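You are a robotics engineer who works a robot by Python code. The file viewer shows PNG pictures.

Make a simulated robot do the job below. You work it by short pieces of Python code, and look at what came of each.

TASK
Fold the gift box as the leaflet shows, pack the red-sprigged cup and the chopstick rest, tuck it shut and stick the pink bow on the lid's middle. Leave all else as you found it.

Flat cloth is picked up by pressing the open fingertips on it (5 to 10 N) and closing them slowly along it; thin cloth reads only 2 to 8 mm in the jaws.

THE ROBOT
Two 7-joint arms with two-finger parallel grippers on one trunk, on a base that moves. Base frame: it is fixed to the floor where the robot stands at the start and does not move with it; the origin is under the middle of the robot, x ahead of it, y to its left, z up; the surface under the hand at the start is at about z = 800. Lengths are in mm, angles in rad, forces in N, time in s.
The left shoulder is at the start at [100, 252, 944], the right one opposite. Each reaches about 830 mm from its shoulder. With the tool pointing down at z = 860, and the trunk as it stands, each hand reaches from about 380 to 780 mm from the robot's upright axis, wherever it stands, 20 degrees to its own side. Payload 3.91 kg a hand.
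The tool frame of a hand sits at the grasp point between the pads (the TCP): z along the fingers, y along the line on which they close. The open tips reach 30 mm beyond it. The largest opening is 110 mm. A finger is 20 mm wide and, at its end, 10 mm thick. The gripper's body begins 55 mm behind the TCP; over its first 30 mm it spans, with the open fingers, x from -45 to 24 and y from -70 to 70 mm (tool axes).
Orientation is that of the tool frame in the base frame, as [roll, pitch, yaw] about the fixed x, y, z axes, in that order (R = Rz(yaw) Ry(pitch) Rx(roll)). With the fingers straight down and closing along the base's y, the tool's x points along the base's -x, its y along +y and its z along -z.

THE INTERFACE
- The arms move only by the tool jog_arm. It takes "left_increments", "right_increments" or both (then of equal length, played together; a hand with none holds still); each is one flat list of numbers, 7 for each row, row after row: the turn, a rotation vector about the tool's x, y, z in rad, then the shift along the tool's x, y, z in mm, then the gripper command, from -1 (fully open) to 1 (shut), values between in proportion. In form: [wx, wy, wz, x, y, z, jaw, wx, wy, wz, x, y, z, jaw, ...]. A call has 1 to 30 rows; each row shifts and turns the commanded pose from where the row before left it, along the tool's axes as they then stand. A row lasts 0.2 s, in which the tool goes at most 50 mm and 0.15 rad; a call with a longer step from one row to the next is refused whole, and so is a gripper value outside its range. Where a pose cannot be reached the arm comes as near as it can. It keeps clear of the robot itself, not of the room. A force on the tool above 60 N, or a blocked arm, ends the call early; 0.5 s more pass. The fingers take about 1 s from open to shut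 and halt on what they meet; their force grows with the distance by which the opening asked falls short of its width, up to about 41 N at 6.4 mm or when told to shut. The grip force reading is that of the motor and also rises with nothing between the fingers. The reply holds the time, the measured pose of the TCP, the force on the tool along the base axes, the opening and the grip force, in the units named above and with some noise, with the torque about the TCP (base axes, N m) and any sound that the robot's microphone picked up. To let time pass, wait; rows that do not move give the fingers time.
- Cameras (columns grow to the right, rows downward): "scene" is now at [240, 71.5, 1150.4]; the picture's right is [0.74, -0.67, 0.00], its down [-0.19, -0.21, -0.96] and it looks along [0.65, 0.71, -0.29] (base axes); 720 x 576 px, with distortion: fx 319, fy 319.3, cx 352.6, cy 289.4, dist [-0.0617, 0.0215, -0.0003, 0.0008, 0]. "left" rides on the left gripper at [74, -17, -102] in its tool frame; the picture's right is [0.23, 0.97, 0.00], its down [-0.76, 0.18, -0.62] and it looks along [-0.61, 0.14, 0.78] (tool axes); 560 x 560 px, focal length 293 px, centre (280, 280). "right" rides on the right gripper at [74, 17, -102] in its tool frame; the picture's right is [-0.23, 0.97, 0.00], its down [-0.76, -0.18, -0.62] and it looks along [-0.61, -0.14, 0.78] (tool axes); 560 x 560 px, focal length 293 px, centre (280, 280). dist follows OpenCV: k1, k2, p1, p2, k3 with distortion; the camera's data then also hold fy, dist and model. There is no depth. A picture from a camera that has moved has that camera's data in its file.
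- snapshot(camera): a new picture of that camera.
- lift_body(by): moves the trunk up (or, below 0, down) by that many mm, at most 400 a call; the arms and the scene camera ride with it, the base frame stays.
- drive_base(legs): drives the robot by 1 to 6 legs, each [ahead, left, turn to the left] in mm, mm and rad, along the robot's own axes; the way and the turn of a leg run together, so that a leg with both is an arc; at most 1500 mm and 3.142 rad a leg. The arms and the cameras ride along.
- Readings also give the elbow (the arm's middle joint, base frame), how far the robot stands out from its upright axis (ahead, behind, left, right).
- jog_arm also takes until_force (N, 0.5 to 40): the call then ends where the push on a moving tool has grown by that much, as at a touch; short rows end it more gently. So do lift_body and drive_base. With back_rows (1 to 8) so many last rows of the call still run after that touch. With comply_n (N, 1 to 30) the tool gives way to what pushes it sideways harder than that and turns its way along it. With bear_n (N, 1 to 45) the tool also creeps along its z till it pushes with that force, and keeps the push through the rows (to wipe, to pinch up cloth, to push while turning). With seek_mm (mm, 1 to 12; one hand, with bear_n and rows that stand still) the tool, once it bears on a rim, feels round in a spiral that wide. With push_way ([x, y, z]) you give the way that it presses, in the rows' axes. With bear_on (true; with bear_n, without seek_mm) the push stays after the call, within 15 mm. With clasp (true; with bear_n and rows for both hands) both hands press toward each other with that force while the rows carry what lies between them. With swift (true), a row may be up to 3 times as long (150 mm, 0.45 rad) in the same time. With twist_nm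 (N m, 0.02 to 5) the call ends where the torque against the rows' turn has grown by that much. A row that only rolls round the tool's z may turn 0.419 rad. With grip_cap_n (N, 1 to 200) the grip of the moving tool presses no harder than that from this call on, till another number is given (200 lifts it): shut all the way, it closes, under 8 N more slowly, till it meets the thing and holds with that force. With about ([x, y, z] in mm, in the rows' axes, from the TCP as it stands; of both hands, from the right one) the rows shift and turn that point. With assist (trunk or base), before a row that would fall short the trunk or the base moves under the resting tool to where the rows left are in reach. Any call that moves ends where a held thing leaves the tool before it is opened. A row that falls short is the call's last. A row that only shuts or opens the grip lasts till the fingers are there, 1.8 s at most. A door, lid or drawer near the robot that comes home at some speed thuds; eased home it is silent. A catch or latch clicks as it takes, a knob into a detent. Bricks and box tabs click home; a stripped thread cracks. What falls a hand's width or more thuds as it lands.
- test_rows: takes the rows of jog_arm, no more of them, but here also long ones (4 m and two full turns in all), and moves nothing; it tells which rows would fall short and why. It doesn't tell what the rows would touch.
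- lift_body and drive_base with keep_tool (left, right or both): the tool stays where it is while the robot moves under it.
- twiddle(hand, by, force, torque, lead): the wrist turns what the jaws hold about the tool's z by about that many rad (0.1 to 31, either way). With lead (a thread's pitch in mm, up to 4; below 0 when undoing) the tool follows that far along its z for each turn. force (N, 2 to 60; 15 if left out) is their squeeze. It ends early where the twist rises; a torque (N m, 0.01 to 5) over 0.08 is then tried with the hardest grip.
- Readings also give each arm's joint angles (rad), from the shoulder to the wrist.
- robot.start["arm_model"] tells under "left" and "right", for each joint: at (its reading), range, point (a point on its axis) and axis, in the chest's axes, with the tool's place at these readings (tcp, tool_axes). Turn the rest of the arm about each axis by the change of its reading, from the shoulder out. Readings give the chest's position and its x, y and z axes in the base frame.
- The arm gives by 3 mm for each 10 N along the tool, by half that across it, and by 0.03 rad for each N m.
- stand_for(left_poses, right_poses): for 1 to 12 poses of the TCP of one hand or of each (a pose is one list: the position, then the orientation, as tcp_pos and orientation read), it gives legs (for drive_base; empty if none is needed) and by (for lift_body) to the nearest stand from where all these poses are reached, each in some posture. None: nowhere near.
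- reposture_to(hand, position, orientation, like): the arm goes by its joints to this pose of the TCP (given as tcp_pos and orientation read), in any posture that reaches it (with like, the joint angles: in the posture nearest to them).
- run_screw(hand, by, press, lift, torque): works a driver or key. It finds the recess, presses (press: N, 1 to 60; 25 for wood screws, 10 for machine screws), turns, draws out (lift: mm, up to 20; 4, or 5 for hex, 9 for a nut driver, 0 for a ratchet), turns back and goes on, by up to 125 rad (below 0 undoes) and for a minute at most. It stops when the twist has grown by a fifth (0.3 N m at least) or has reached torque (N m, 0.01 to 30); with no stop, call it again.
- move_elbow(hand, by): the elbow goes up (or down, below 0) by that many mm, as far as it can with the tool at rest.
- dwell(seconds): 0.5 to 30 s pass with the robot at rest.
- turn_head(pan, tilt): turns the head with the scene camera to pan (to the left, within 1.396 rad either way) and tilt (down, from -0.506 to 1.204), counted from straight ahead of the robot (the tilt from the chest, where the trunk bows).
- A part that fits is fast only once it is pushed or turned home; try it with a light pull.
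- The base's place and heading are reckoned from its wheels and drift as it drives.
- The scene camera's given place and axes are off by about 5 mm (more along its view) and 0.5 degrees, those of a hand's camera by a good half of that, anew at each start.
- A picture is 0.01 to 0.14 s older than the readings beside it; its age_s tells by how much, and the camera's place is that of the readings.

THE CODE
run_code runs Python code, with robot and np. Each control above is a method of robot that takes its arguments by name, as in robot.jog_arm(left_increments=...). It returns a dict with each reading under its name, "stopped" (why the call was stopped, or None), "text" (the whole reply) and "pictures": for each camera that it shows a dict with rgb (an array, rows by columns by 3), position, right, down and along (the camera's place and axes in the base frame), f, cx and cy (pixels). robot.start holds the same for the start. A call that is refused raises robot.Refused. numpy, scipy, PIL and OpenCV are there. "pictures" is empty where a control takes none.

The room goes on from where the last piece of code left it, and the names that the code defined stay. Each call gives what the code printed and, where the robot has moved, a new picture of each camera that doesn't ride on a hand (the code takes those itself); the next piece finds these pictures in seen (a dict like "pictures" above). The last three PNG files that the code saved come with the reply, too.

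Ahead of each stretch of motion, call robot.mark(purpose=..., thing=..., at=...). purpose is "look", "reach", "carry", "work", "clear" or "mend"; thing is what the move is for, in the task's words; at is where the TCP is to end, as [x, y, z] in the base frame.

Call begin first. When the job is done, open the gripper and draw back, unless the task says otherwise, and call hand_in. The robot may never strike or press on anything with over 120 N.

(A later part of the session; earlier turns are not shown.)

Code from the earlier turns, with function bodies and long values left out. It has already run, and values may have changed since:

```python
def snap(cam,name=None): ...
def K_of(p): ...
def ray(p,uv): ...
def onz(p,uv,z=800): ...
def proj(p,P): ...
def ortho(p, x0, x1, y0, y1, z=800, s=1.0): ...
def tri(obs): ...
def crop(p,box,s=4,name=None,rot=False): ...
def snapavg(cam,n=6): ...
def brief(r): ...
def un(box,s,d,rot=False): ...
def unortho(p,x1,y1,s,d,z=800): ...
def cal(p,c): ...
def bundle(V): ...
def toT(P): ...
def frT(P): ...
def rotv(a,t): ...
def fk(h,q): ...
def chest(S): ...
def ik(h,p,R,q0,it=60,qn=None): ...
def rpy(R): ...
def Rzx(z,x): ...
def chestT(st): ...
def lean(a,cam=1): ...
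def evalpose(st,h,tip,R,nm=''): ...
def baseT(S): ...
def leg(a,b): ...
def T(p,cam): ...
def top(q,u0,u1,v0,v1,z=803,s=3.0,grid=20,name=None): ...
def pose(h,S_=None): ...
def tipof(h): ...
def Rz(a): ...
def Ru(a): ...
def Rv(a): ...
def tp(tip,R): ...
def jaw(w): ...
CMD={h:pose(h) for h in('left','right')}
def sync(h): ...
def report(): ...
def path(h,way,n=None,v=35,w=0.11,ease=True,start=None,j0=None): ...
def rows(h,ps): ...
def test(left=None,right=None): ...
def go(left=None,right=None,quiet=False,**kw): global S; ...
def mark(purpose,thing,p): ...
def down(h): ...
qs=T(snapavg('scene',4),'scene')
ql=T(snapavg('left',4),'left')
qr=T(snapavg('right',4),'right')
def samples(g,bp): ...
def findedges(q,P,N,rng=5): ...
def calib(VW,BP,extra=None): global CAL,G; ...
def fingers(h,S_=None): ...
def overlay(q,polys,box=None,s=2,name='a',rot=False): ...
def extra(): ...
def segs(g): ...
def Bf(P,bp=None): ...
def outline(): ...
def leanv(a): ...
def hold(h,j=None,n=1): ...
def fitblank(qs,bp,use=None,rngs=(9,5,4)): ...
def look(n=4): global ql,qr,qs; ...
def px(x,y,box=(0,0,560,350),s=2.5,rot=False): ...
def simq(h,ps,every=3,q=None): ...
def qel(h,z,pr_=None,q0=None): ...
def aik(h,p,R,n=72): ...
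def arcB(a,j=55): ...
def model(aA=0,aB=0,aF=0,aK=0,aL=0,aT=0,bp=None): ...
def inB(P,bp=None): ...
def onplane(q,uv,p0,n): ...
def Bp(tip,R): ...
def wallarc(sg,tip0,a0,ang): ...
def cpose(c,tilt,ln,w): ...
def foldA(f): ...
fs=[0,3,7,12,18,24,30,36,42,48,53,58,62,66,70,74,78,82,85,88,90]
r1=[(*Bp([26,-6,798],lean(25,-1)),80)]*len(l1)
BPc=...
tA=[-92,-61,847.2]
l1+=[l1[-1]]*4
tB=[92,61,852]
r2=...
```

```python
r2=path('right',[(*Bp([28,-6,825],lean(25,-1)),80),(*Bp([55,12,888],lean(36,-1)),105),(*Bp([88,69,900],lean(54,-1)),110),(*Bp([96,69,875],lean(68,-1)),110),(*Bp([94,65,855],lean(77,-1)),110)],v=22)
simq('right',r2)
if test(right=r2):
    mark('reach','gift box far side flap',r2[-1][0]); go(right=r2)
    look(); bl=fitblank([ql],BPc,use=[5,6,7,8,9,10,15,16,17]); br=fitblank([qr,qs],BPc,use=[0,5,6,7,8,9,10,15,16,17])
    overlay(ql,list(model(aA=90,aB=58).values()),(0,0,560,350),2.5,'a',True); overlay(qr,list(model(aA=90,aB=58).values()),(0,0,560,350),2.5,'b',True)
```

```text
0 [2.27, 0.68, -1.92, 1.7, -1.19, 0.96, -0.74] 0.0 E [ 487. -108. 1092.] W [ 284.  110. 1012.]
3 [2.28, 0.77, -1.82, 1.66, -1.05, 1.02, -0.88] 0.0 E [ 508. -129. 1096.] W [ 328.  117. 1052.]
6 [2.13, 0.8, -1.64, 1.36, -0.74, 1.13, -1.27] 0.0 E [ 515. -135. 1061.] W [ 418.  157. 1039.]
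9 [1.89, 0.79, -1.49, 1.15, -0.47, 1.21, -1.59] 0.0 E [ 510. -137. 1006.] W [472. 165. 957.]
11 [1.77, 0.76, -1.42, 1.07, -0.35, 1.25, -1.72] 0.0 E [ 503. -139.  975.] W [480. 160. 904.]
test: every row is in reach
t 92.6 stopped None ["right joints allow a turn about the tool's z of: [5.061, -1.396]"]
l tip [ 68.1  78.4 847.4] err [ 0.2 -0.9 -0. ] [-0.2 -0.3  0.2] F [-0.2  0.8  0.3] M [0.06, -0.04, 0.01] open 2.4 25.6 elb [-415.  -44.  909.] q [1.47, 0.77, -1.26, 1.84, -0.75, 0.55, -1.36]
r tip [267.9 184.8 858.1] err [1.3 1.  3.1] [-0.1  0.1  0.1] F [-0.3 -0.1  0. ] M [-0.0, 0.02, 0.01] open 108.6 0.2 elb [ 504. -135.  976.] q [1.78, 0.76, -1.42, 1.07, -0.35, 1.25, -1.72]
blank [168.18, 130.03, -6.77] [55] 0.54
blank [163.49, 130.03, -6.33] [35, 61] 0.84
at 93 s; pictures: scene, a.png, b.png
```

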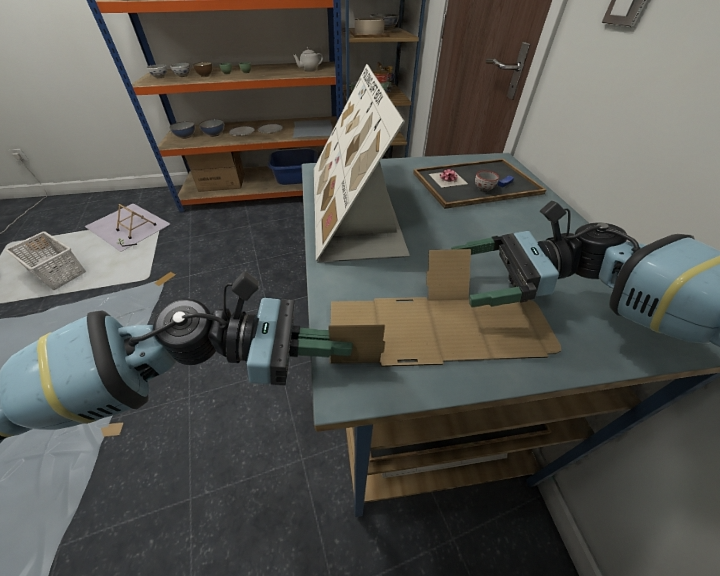

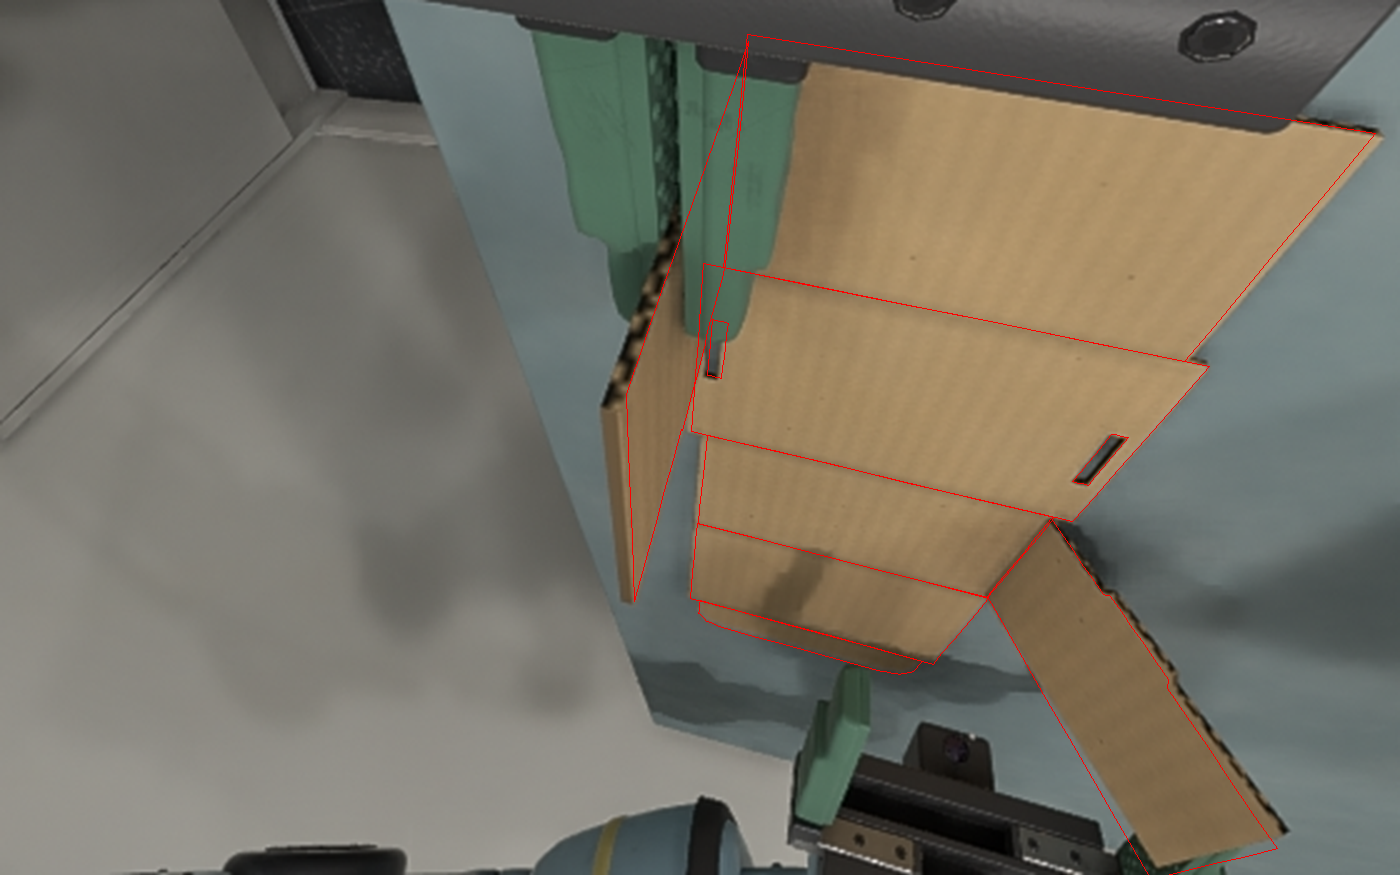

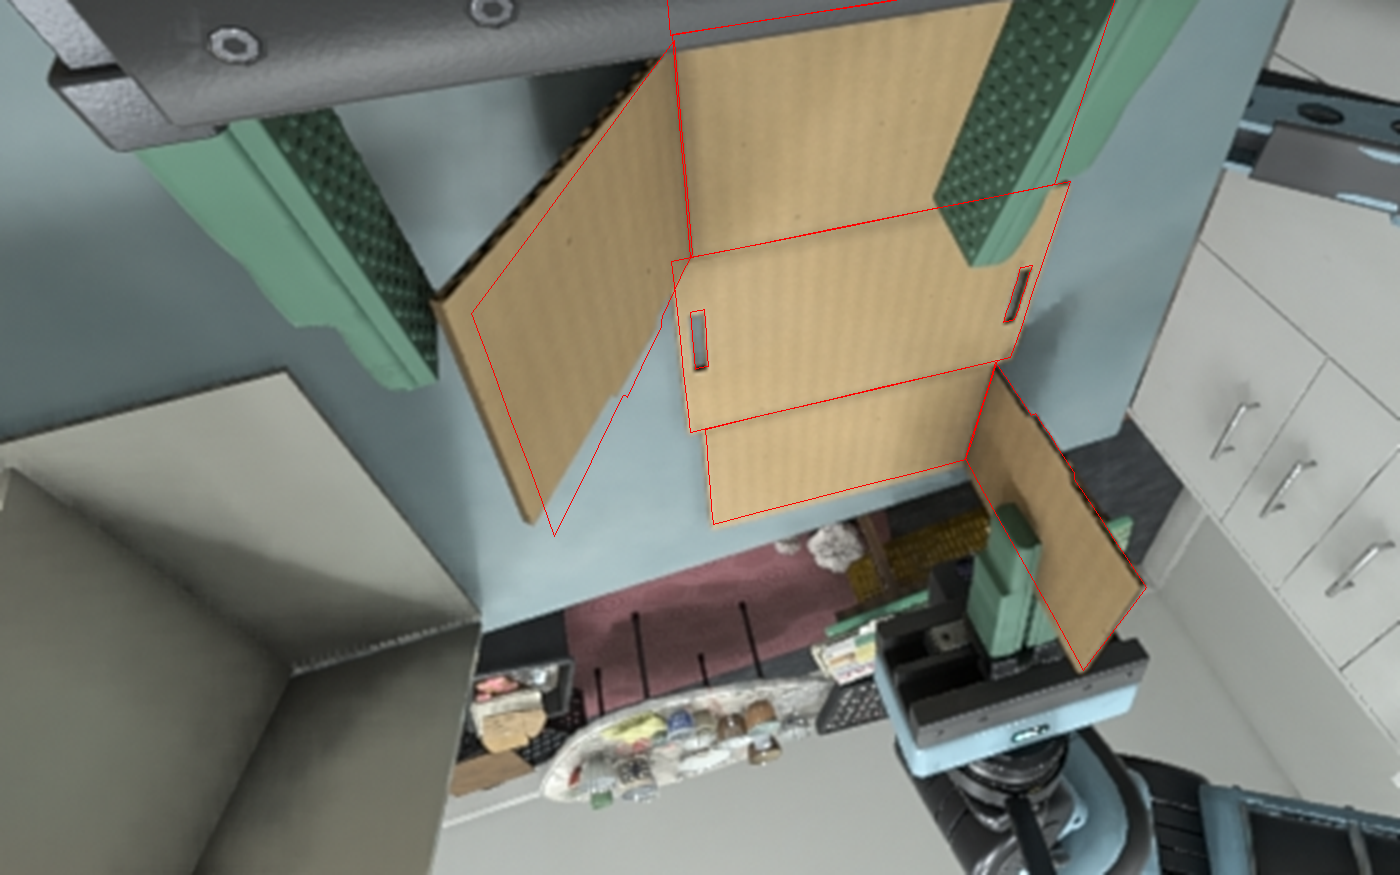

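```python
BPc=np.array([165.5,129.6,-6.4]); tB=[91,60.7,852]
r2=path('right',[(*Bp([92,62,850],lean(77,-1)),70),(*wallarc(1,tB,77,0),0)],n=8,ease=False); r2=[(p,R,j) for (p,R,_),j in zip(r2,np.linspace(92,0,8))]; r2+=[r2[-1]]*5
mark('work','gift box far side flap',r2[-1][0]); go(right=r2,grip_cap_n=30)
look(); bl=fitblank([ql],BPc,use=[5,6,7,8,9,10,15,16,17]); br=fitblank([qr,qs],BPc,use=[0,5,6,7,8,9,10,15,16,17])
overlay(ql,list(model(aA=90,aB=90).values()),(0,0,560,350),2.5,'a',True); overlay(qr,list(model(aA=90,aB=90).values()),(0,0,560,350),2.5,'b',True)
l2=[(*wallarc(-1,tA,80,a),0) for a in np.linspace(0,90,16)]; simq('left',l2); test(left=l2)
```

```text
t 96.8 stopped None ['left_mean force: [-0.18, -0.09, 1.18]', 'right_mean force: [-0.23, 0.21, -0.3]', "right joints allow a turn about the tool's z of: [5.236, -1.396]"]
l tip [ 68.2  78.3 846.7] err [ 0.3 -0.9 -0.7] [-0.2 -0.4  0. ] F [ 1.1 -0.2  1.8] M [0.02, -0.1, -0.04] open 2.4 25.8 elb [-415.  -48.  915.] q [1.47, 0.77, -1.26, 1.84, -0.75, 0.55, -1.37]
r tip [263.7 180.1 854. ] err [1.  0.5 2. ] [-0.3  0.2  0.2] F [ 0.9 -0.6  0.5] M [-0.02, -0.02, 0.0] open 1.9 25.2 elb [ 507. -142.  975.] q [1.76, 0.77, -1.42, 1.1, -0.35, 1.23, -1.72]
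blank [-15.85, 151.02, -5.71] [1] 0.0
blank [163.63, 130.02, -6.47] [42, 70] 0.85
0 [1.48, 0.77, -1.26, 1.84, -0.75, 0.55, -1.36] 0.0 E [-416.  -47.  913.] W [-148.  103.  885.]
3 [1.95, 0.73, -1.66, 1.92, -1.07, 0.47, -0.81] 0.0 E [-398.    2. 1013.] W [-109.   99.  962.]
6 [2.28, 0.55, -1.87, 1.9, -1.24, 0.58, -0.4] 0.0 E [-342.   30. 1098.] W [ -49.   92. 1023.]
9 [2.43, 0.31, -1.93, 1.77, -1.23, 0.81, -0.23] 0.0 E [-266.   36. 1150.] W [  27.   84. 1062.]
12 [2.49, 0.04, -1.97, 1.55, -1.15, 1.08, -0.19] 0.0 E [-179.   26. 1170.] W [ 111.   74. 1076.]
15 [2.48, -0.24, -2.03, 1.24, -1.08, 1.37, -0.23] 0.0 E [ -91.    0. 1159.] W [ 196.   65. 1063.]
test: every row is in reach
at 97 s; pictures: scene, a.png, b.png
```

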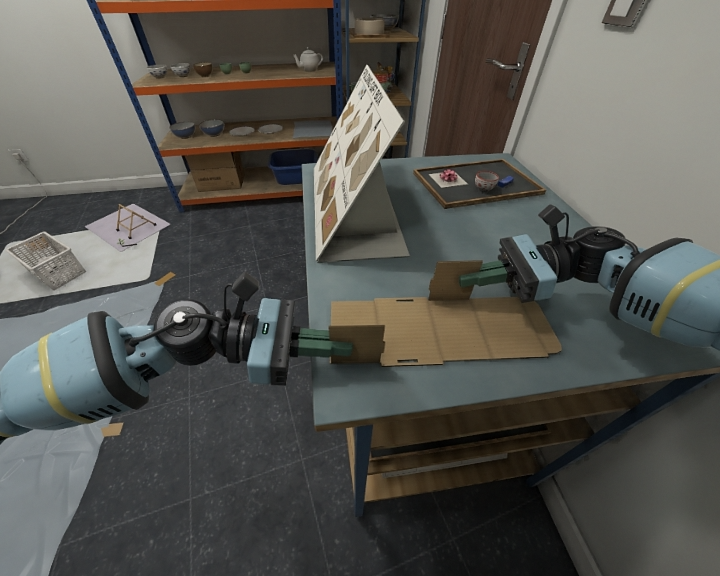

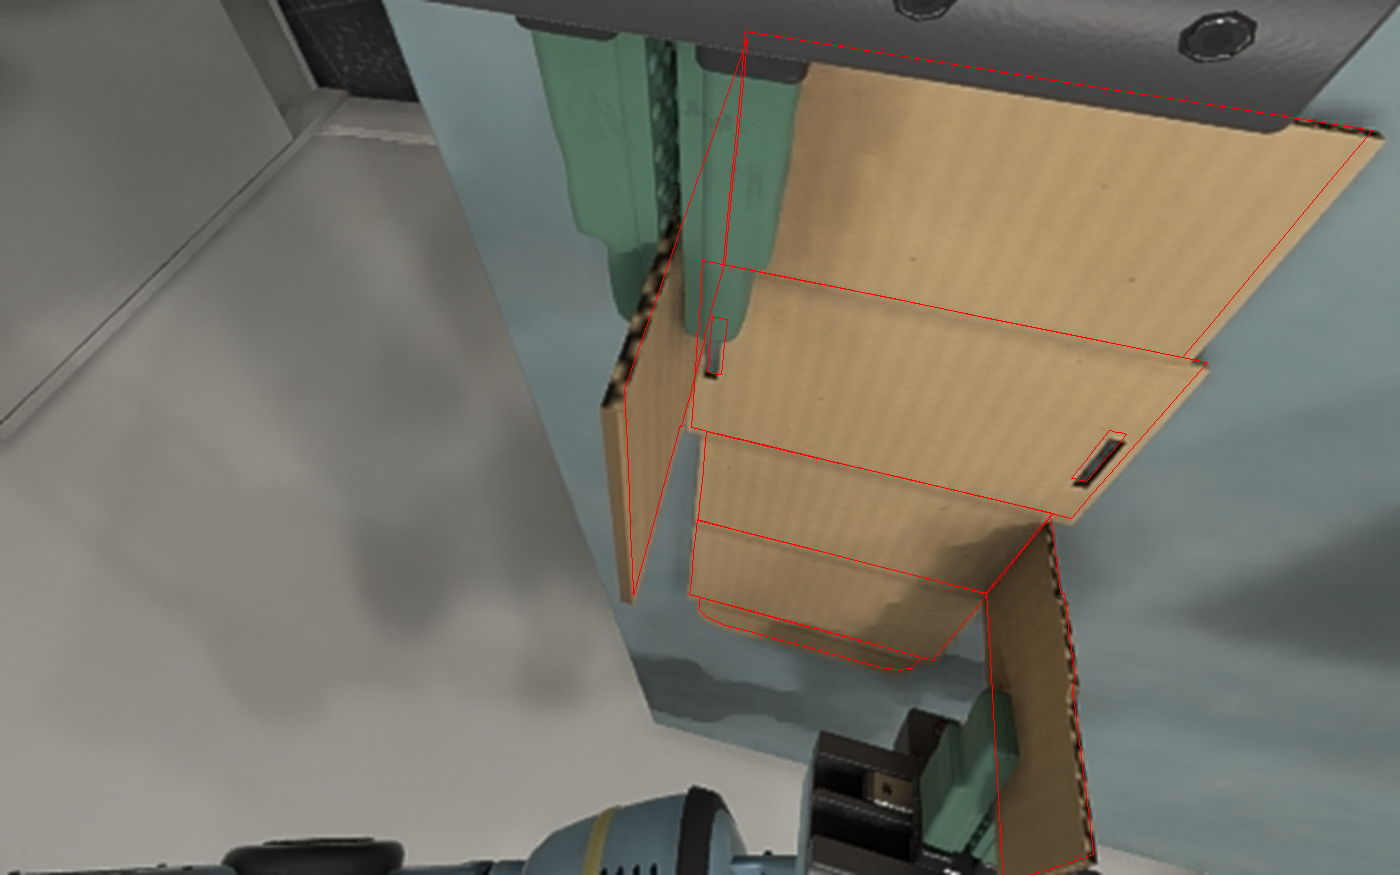

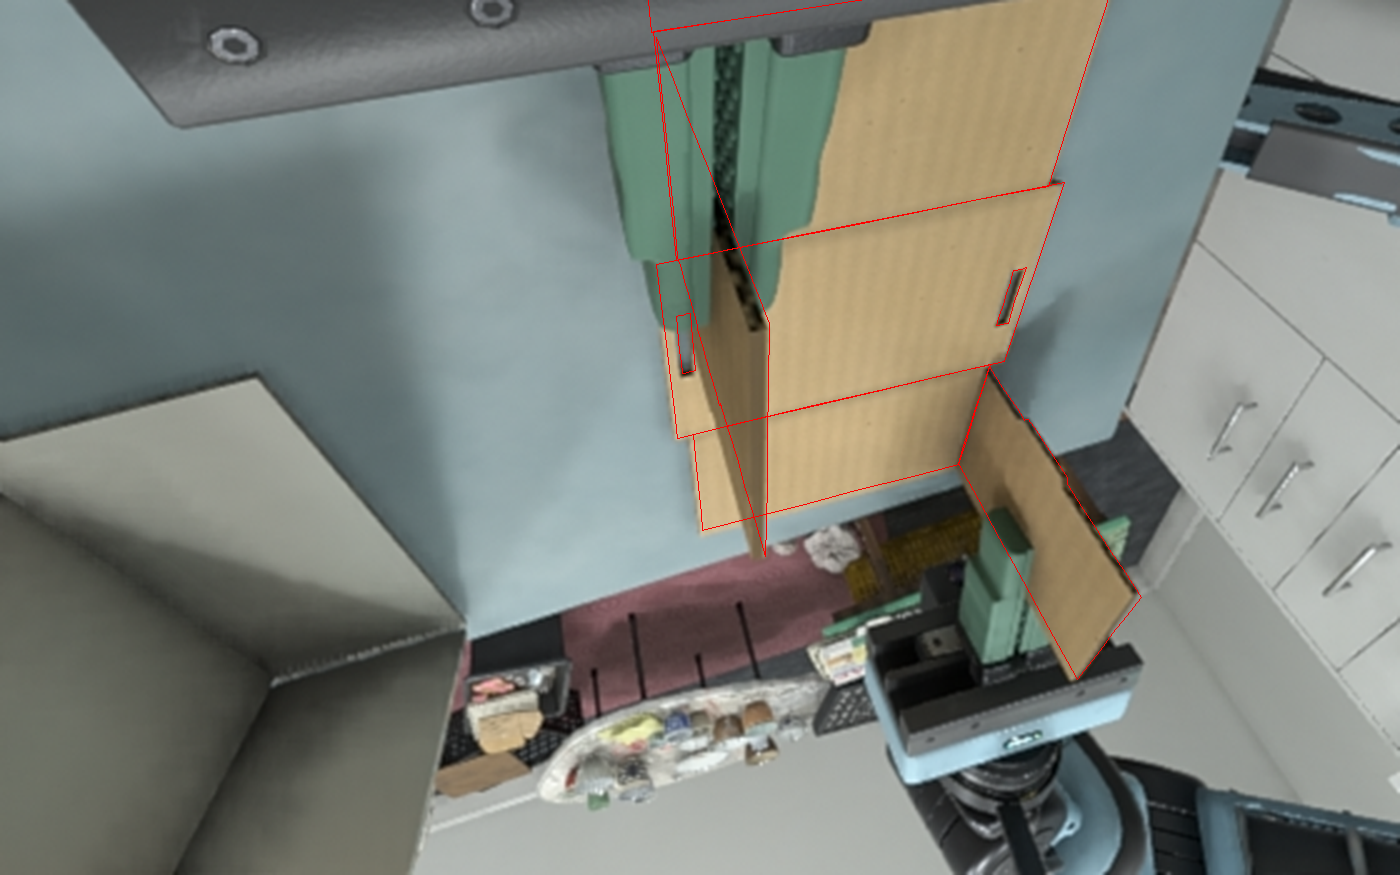

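```python
tA=inB(CMD['left'][0]+30*CMD['left'][1][:,2]); print(tA)
def eased(a,b,n): s=np.arange(1,n+1)/n; return a+(b-a)*(s-0.4*np.sin(2*np.pi*s)/(2*np.pi))
l2=[(*wallarc(-1,tA,80,a),0) for a in eased(0,80,18)]
mark('work','gift box front wall',wallarc(-1,tA,80,90)[0]); go(left=l2)
look(); br=fitblank([qr,qs],BPc,use=[5,6,7,8,9,10,15,16])
M=list(model(aA=90,aB=90,aF=80).values())
overlay(ql,M,(0,0,560,350),2.5,'a',True); overlay(qr,M,(80,80,280,290),5,'b',True); overlay(qs,M,(340,240,520,390),7,'c')
```

```text
[-91.4 -61.  847.2]
t 100.8 stopped None ["left joints allow a turn about the tool's z of: [2.793, -1.745]"]
l tip [149.   70.7 855.1] err [-0.2  0.6  2.1] [0.1 0.2 0.2] F [0.2 0.1 0.8] M [-0.01, -0.09, -0.02] open 2.4 25.0 elb [-140.   16. 1172.] q [2.51, -0.08, -2.0, 1.43, -1.11, 1.21, -0.2]
r tip [264.2 180.2 853.9] err [1.5 0.5 1.9] [-0.2  0.1  0. ] F [-0.5  0.6  0.4] M [0.03, -0.04, -0.05] open 2.0 25.7 elb [ 506. -142.  974.] q [1.76, 0.77, -1.42, 1.1, -0.36, 1.23, -1.72]
blank [167.72, 129.46, -6.25] [16, 41] 0.62
at 101 s; pictures: scene, a.png, b.png, c.png
```

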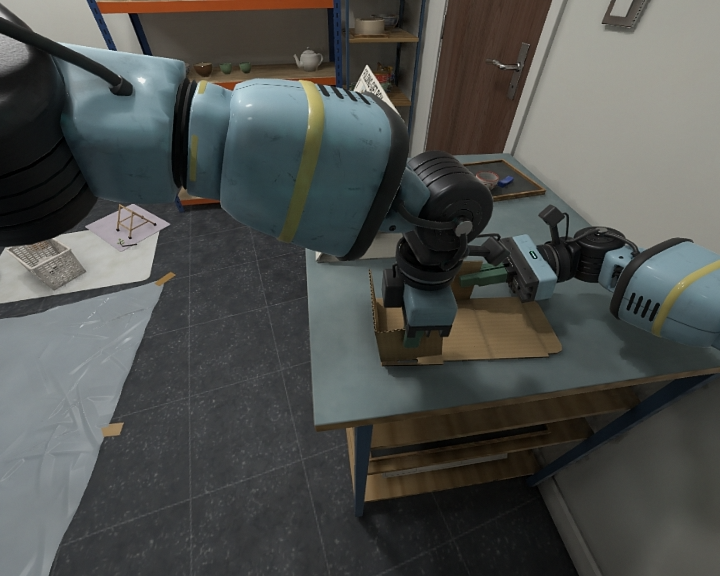

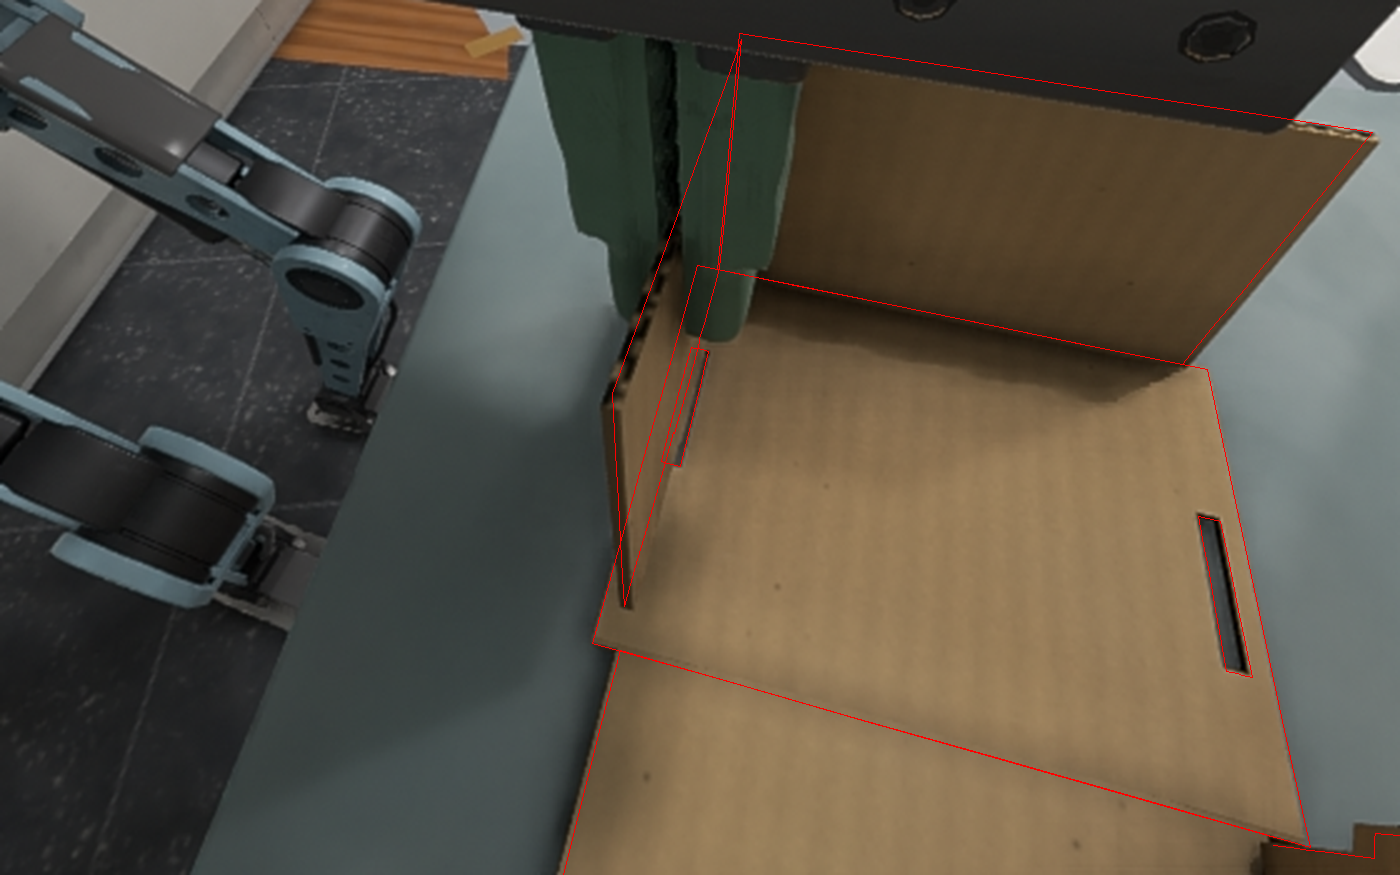

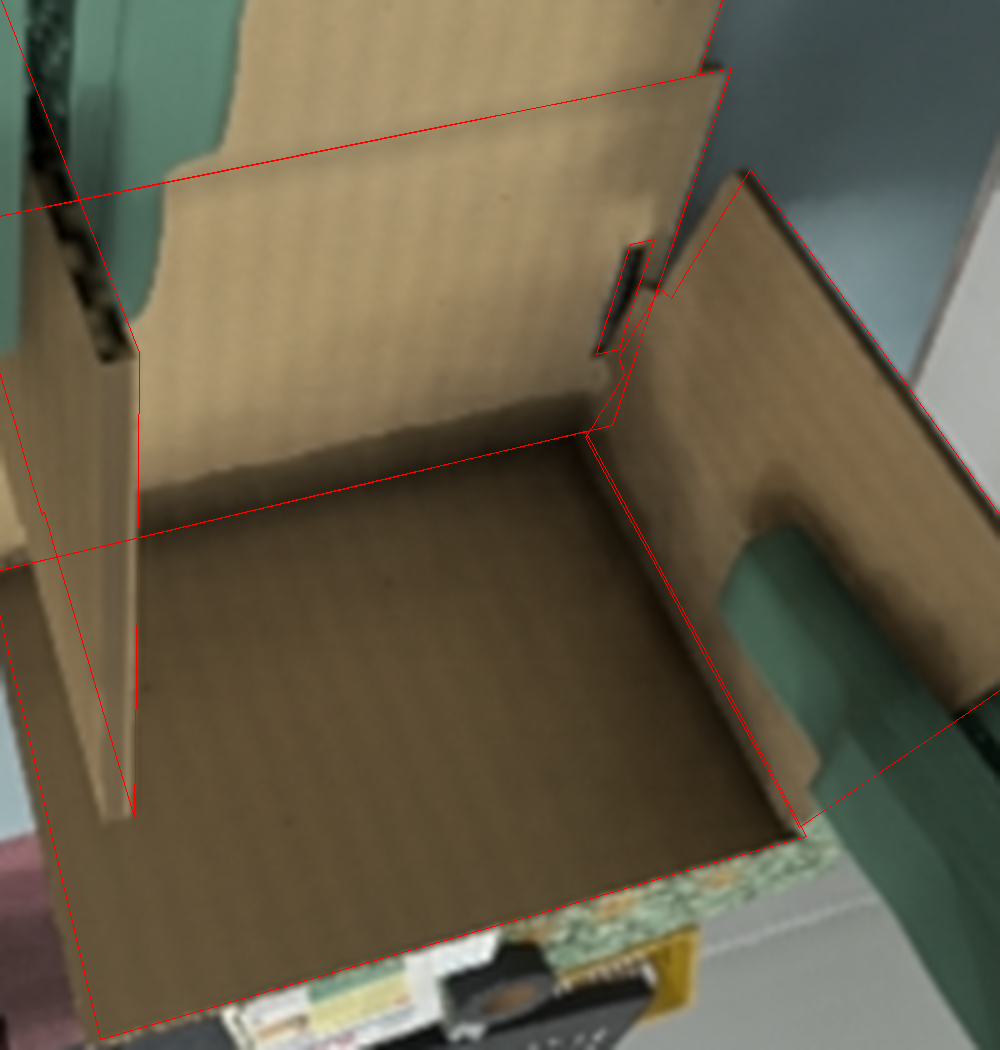

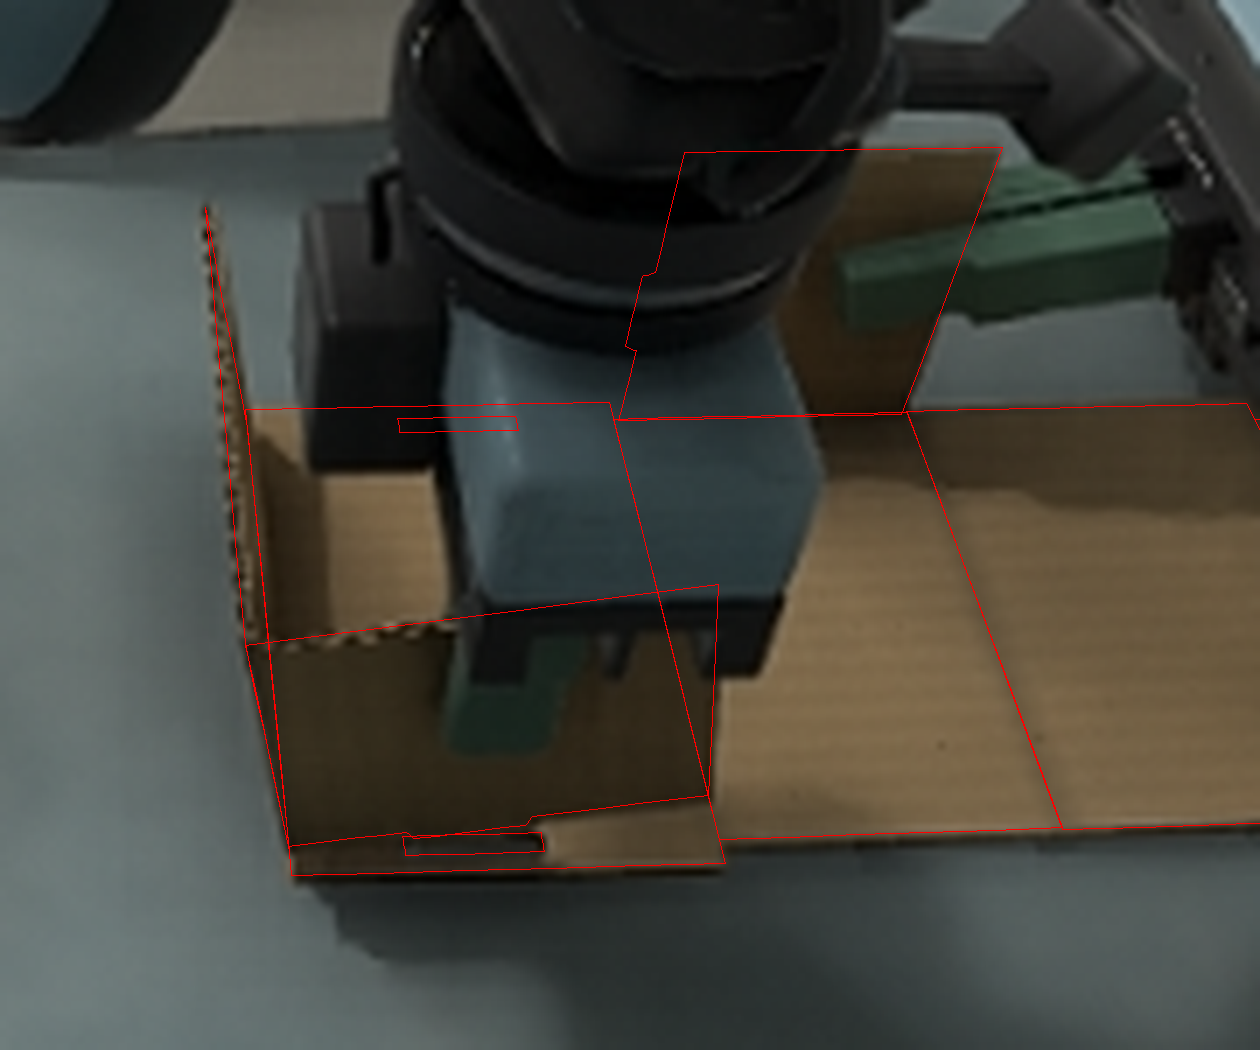

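```python
l2=[(*wallarc(-1,tA+[0,-.5,0],80,a),0) for a in (82,84,86,88,90)]
p_,R_=l2[-1][:2]; l2+=[(p_-[0,0,d],R_,0) for d in(1.5,3,4.5,6,6,6)]
go(left=l2)
look()
M=list(model(aA=90,aB=90,aF=90).values())
overlay(ql,M,(0,0,560,350),2.5,'a',True); overlay(qr,[],(80,80,280,290),5,'b',True); overlay(qs,[],(340,240,520,390),7,'c')
```

```text
t 103.6 stopped None ['left_mean force: [1.95, 0.07, 16.23]', 'right_mean force: [-0.18, 1.3, 0.21]', "left joints allow a turn about the tool's z of: [2.793, -1.047]", 'heard: click']
l tip [157.2  69.6 847.7] err [-0.2  0.8  8. ] [ 0.3  0.2 -0.2] F [ 2.3  0.2 15.5] M [0.06, 0.16, -0.05] open 2.4 24.9 elb [-104.   16. 1118.] q [2.35, -0.18, -1.84, 1.25, -1.3, 1.53, -0.17]
r tip [264.  179.9 854. ] err [1.3 0.2 2.1] [-0.1 -0.   0. ] F [ 0.1  1.2 -0.3] M [0.04, -0.04, -0.07] open 2.0 25.0 elb [ 506. -143.  971.] q [1.77, 0.78, -1.42, 1.11, -0.36, 1.23, -1.71]
at 104 s; pictures: scene, a.png, b.png, c.png
```

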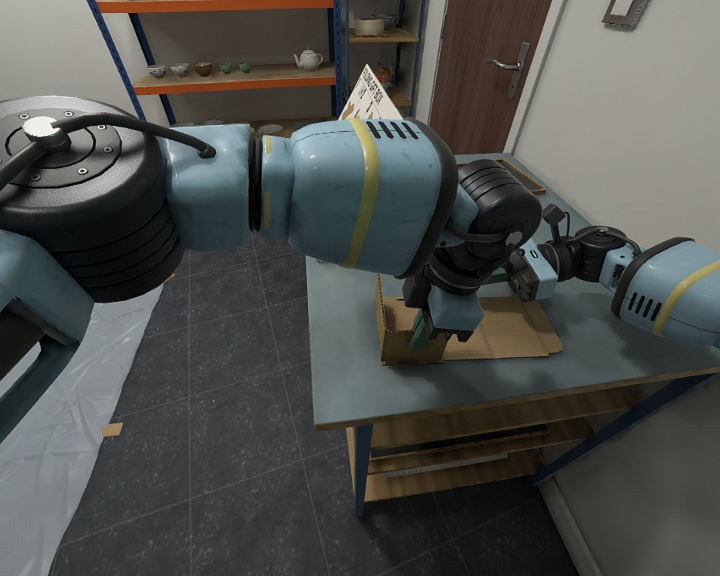

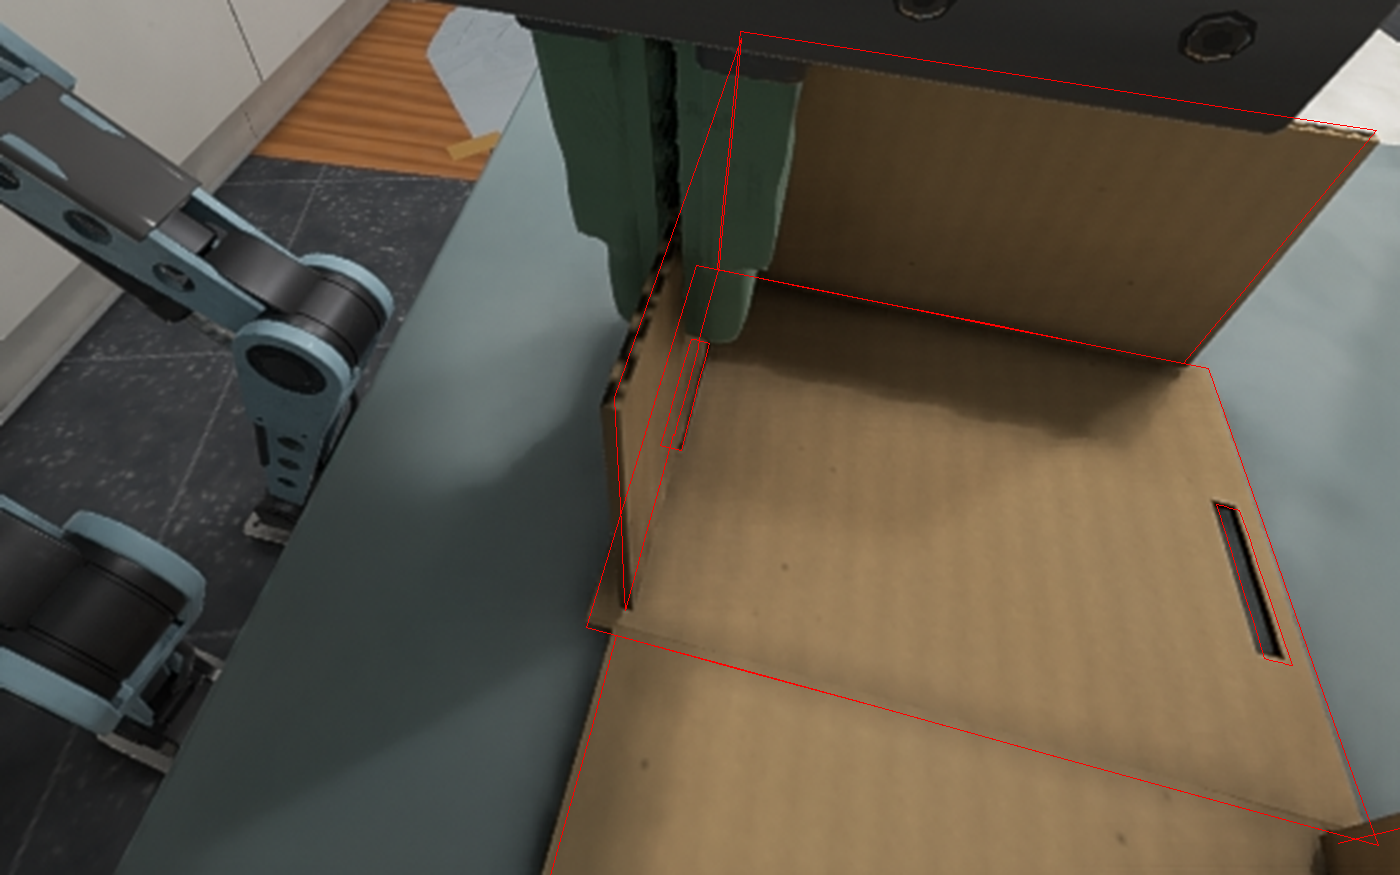

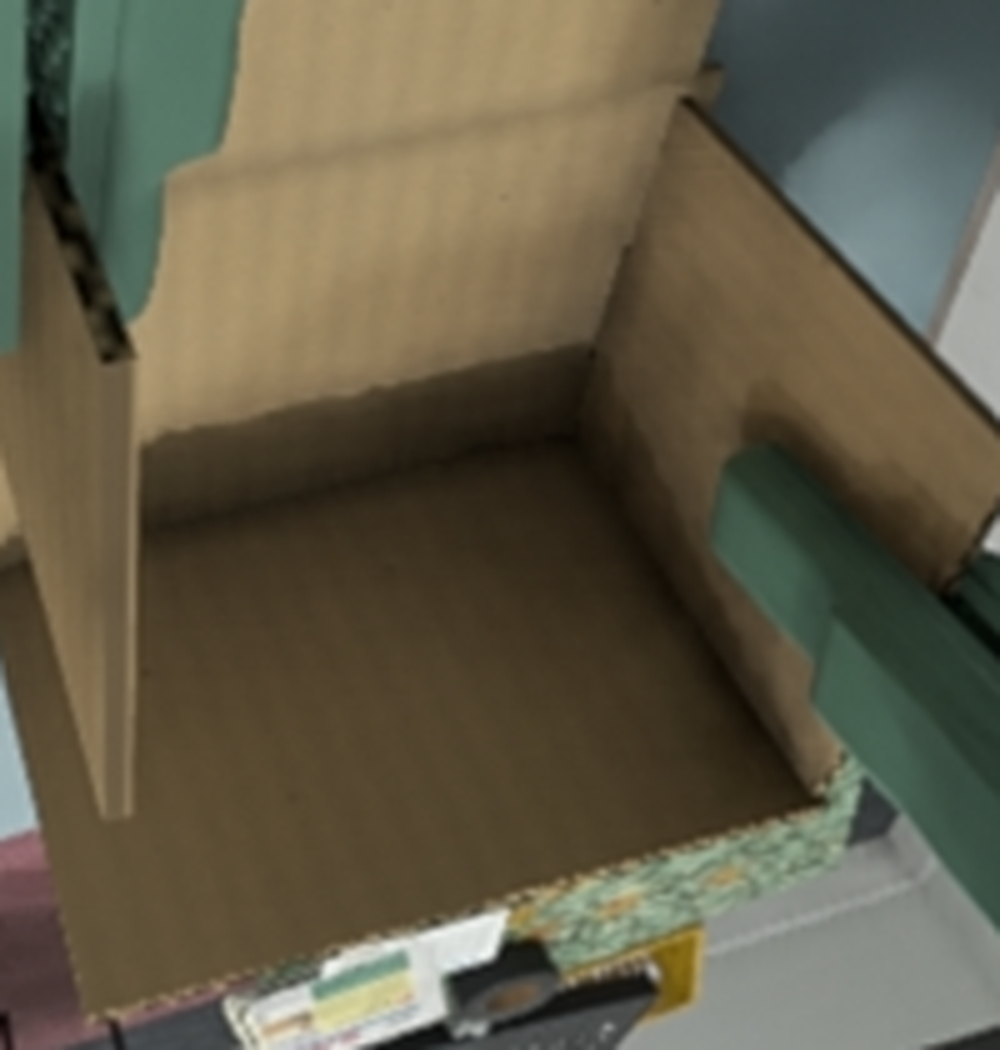

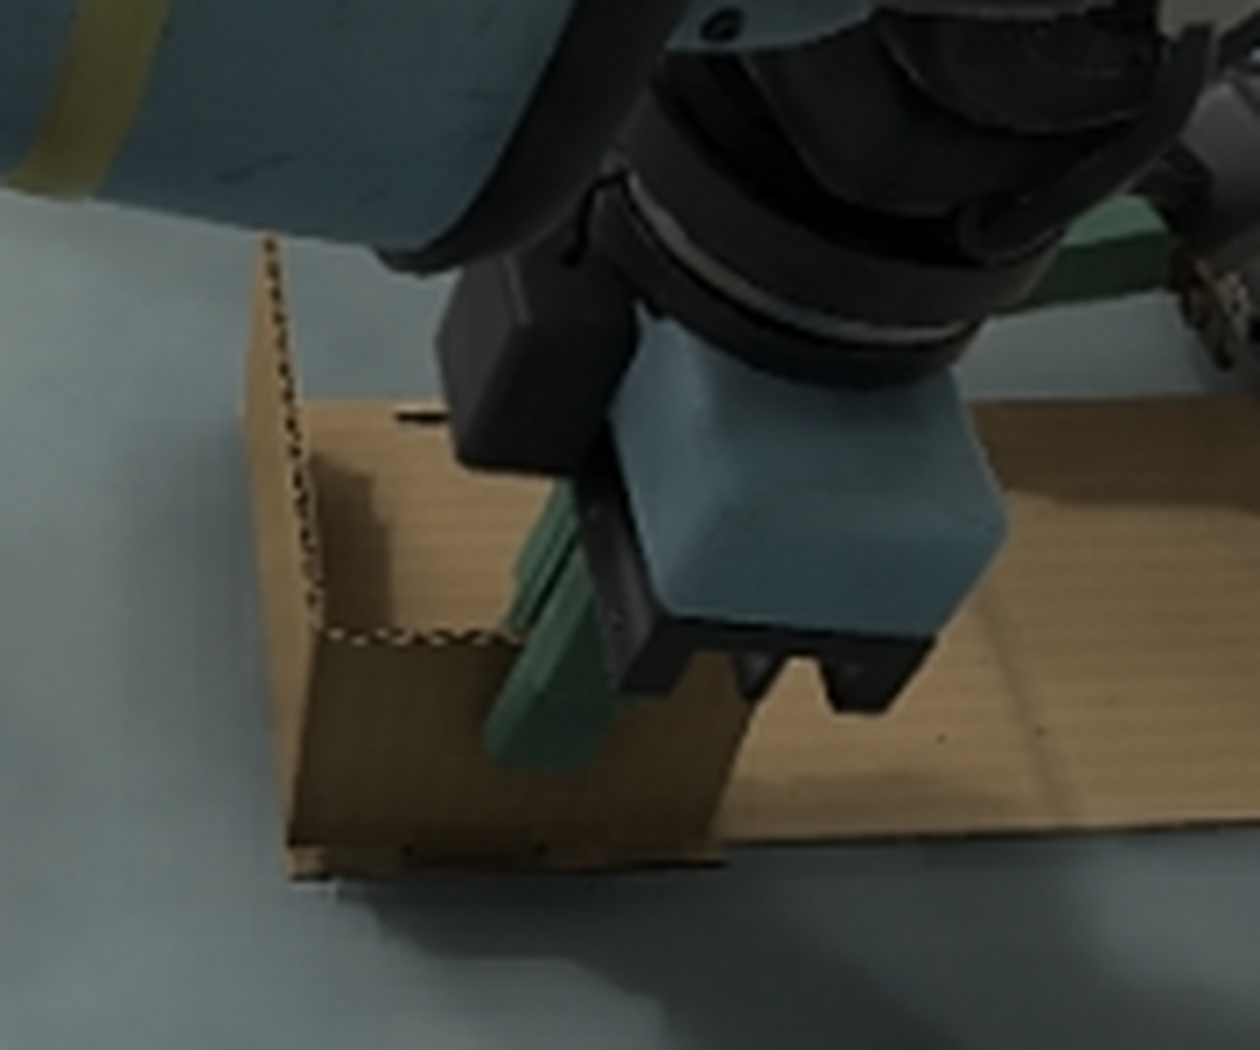

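```python
p_,R_=CMD['left']
mark('clear','gift box front wall',p_+[0,0,8])
go(left=[(p_+[0,0,4],R_,0),(p_+[0,0,6],R_,20),(p_+[0,0,8],R_,20),(p_+[0,0,12],R_,20)])
look(2); overlay(qr,[],(80,80,280,290),5,'b',True)
l3=path('left',[(*Bp([-5,-61,890],lean(6,1)),20),(*Bp([-47,-52,912],Rz(-20)@leanv(30)),24),(*Bp([-47,-42,892],leanv(36)),24),(*Bp([-47,-18,858],leanv(36)),20)],v=20)
simq('left',l3); test(left=l3)
tB=inB(CMD['right'][0]+30*CMD['right'][1][:,2])
r3=[(*wallarc(1,tB,77,a),0) for a in np.linspace(10,90,9)]
test(left=l3+[l3[-1]]*9,right=hold('right',n=len(l3))+r3); simq('right',r3,2)
```

```text
t 104.8 stopped None ["left joints allow a turn about the tool's z of: [2.793, -0.873]"]
l tip [156.6  69.6 851.8] err [-0.9  1.   0.1] [-0.1  0.1 -0.2] F [-0.1 -0.6  0.2] M [0.03, -0.02, 0.02] open 20.3 0.0 elb [-104.   18. 1123.] q [2.35, -0.18, -1.83, 1.25, -1.3, 1.54, -0.18]
r tip [263.9 180.2 854.2] err [1.2 0.5 2.2] [-0.2  0.2  0. ] F [ 0.6 -0.1  0.3] M [-0.03, 0.03, -0.01] open 1.9 25.2 elb [ 508. -140.  973.] q [1.77, 0.77, -1.42, 1.11, -0.36, 1.23, -1.71]
0 [2.37, -0.15, -1.81, 1.27, -1.29, 1.53, -0.17] 0.0 E [-112.   17. 1130.] W [ 189.   65. 1083.]
3 [2.42, -0.06, -1.77, 1.38, -1.28, 1.47, -0.04] 0.0 E [-141.   23. 1148.] W [ 163.   63. 1111.]
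6 [2.46, 0.05, -1.78, 1.58, -1.36, 1.32, 0.35] 0.0 E [-178.   28. 1162.] W [ 126.   48. 1114.]
9 [2.53, 0.14, -1.83, 1.78, -1.52, 1.17, 0.86] 0.0 E [-210.   25. 1181.] W [  91.   21. 1112.]
12 [2.59, 0.18, -1.88, 1.94, -1.73, 1.13, 1.43] 0.0 E [-226.   19. 1198.] W [  67.   -9. 1104.]
15 [2.59, 0.08, -1.93, 1.94, -1.86, 1.25, 1.86] 0.0 E [-192.   16. 1199.] W [  88.  -31. 1080.]
18 [2.54, 0.03, -1.99, 1.87, -1.92, 1.26, 1.97] 0.0 E [-174.   20. 1181.] W [ 101.  -20. 1047.]
19 [2.52, 0.02, -2.01, 1.84, -1.94, 1.24, 1.96] 0.0 E [-172.   23. 1173.] W [ 102.  -12. 1036.]
test: every row is in reach
test: every row is in reach
0 [1.88, 0.79, -1.5, 1.22, -0.5, 1.14, -1.57] 0.0 E [ 513. -140.  999.] W [455. 158. 945.]
2 [2.13, 0.74, -1.69, 1.35, -0.78, 1.07, -1.25] 0.0 E [ 502. -120. 1055.] W [ 392.  165. 1017.]
4 [2.32, 0.58, -1.86, 1.38, -1.0, 1.11, -0.95] 0.0 E [ 462.  -89. 1106.] W [ 308.  175. 1064.]
6 [2.42, 0.35, -2.0, 1.32, -1.13, 1.24, -0.75] 0.0 E [ 394.  -57. 1140.] W [ 213.  185. 1078.]
8 [2.43, 0.07, -2.12, 1.15, -1.21, 1.42, -0.65] 0.0 E [ 307.  -34. 1144.] W [ 119.  196. 1060.]
at 105 s; pictures: scene, b.png
```

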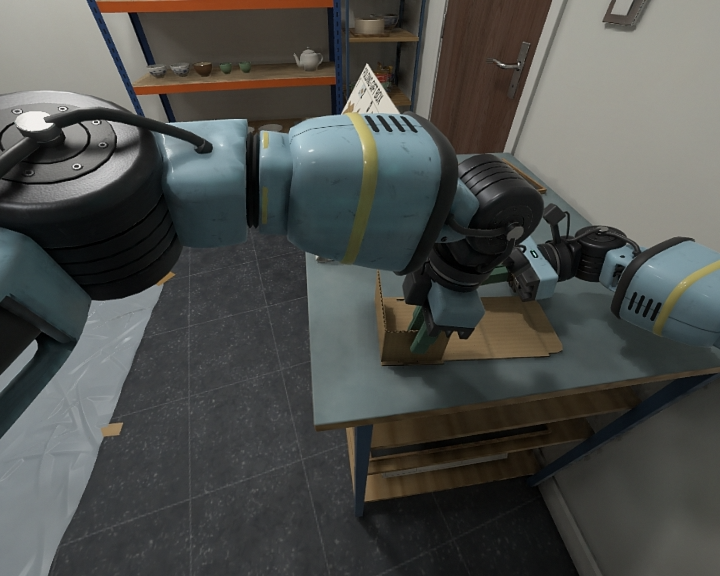

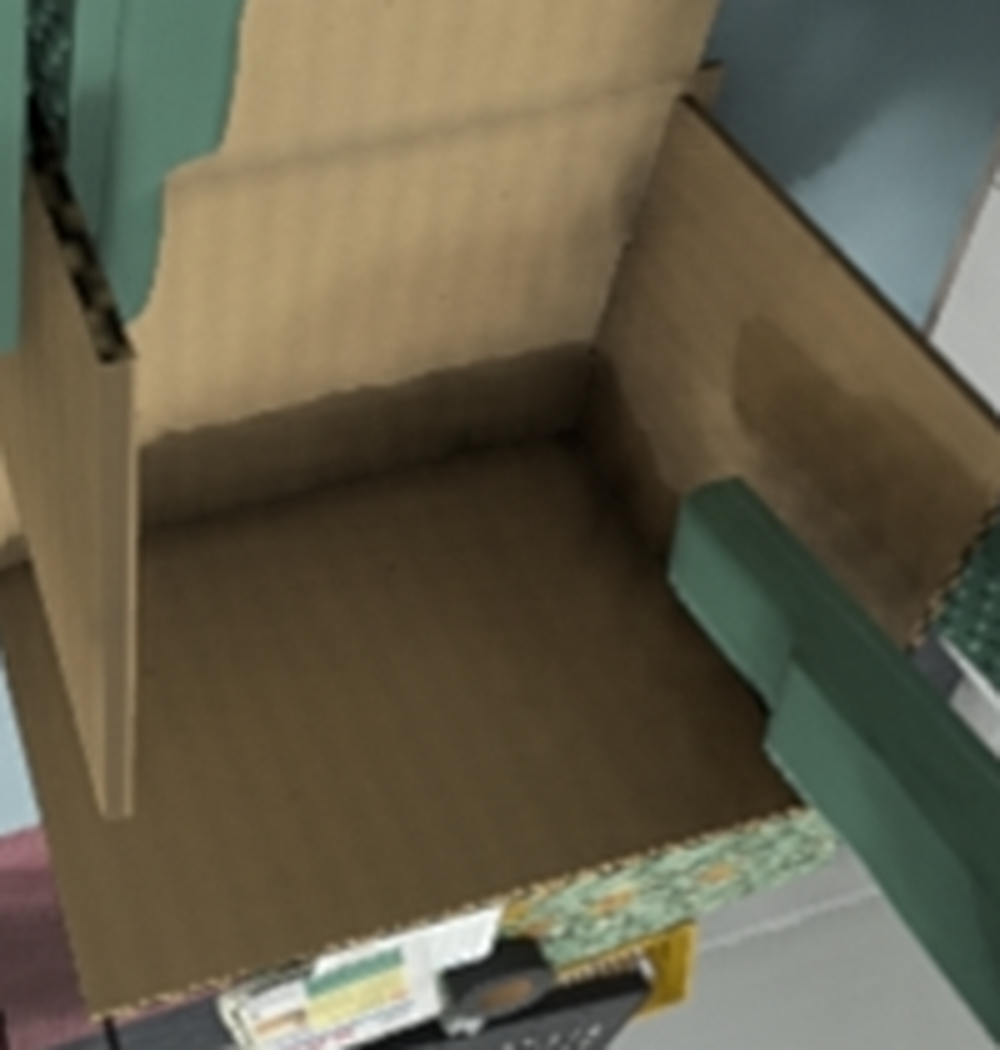

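```python
l3=path('left',[(*Bp([-5,-61,890],lean(6,1)),20),(*Bp([-40,-55,908],Rz(-25)@leanv(30)),24),(*Bp([-47,-46,891],leanv(42)),24),(*Bp([-47,-15,856],leanv(42)),20)],v=20,w=.12)
mark('reach','gift box front wall',l3[-1][0]); go(left=l3)
look(); br=fitblank([qr,qs],BPc,use=[7,8,9,10,15,16])
M=list(model(aA=90,aB=90,aF=90).values())
overlay(ql,M+fingers('left'),(0,0,560,350),2.5,'a',True)
```

```text
Traceback (most recent call last):
  File "code48", line 3, in <module>
    mark('reach','gift box front wall',l3[-1][0]); go(left=l3)
                                                   ~~^^^^^^^^^
  File "code15", line 44, in go
    S=robot.jog_arm(**{h+'_increments':rows(h,ps) for h,ps in d.items()},**kw)
Refused: row 9 steps farther than a row can; nothing moved
at 105 s; pictures: scene
```

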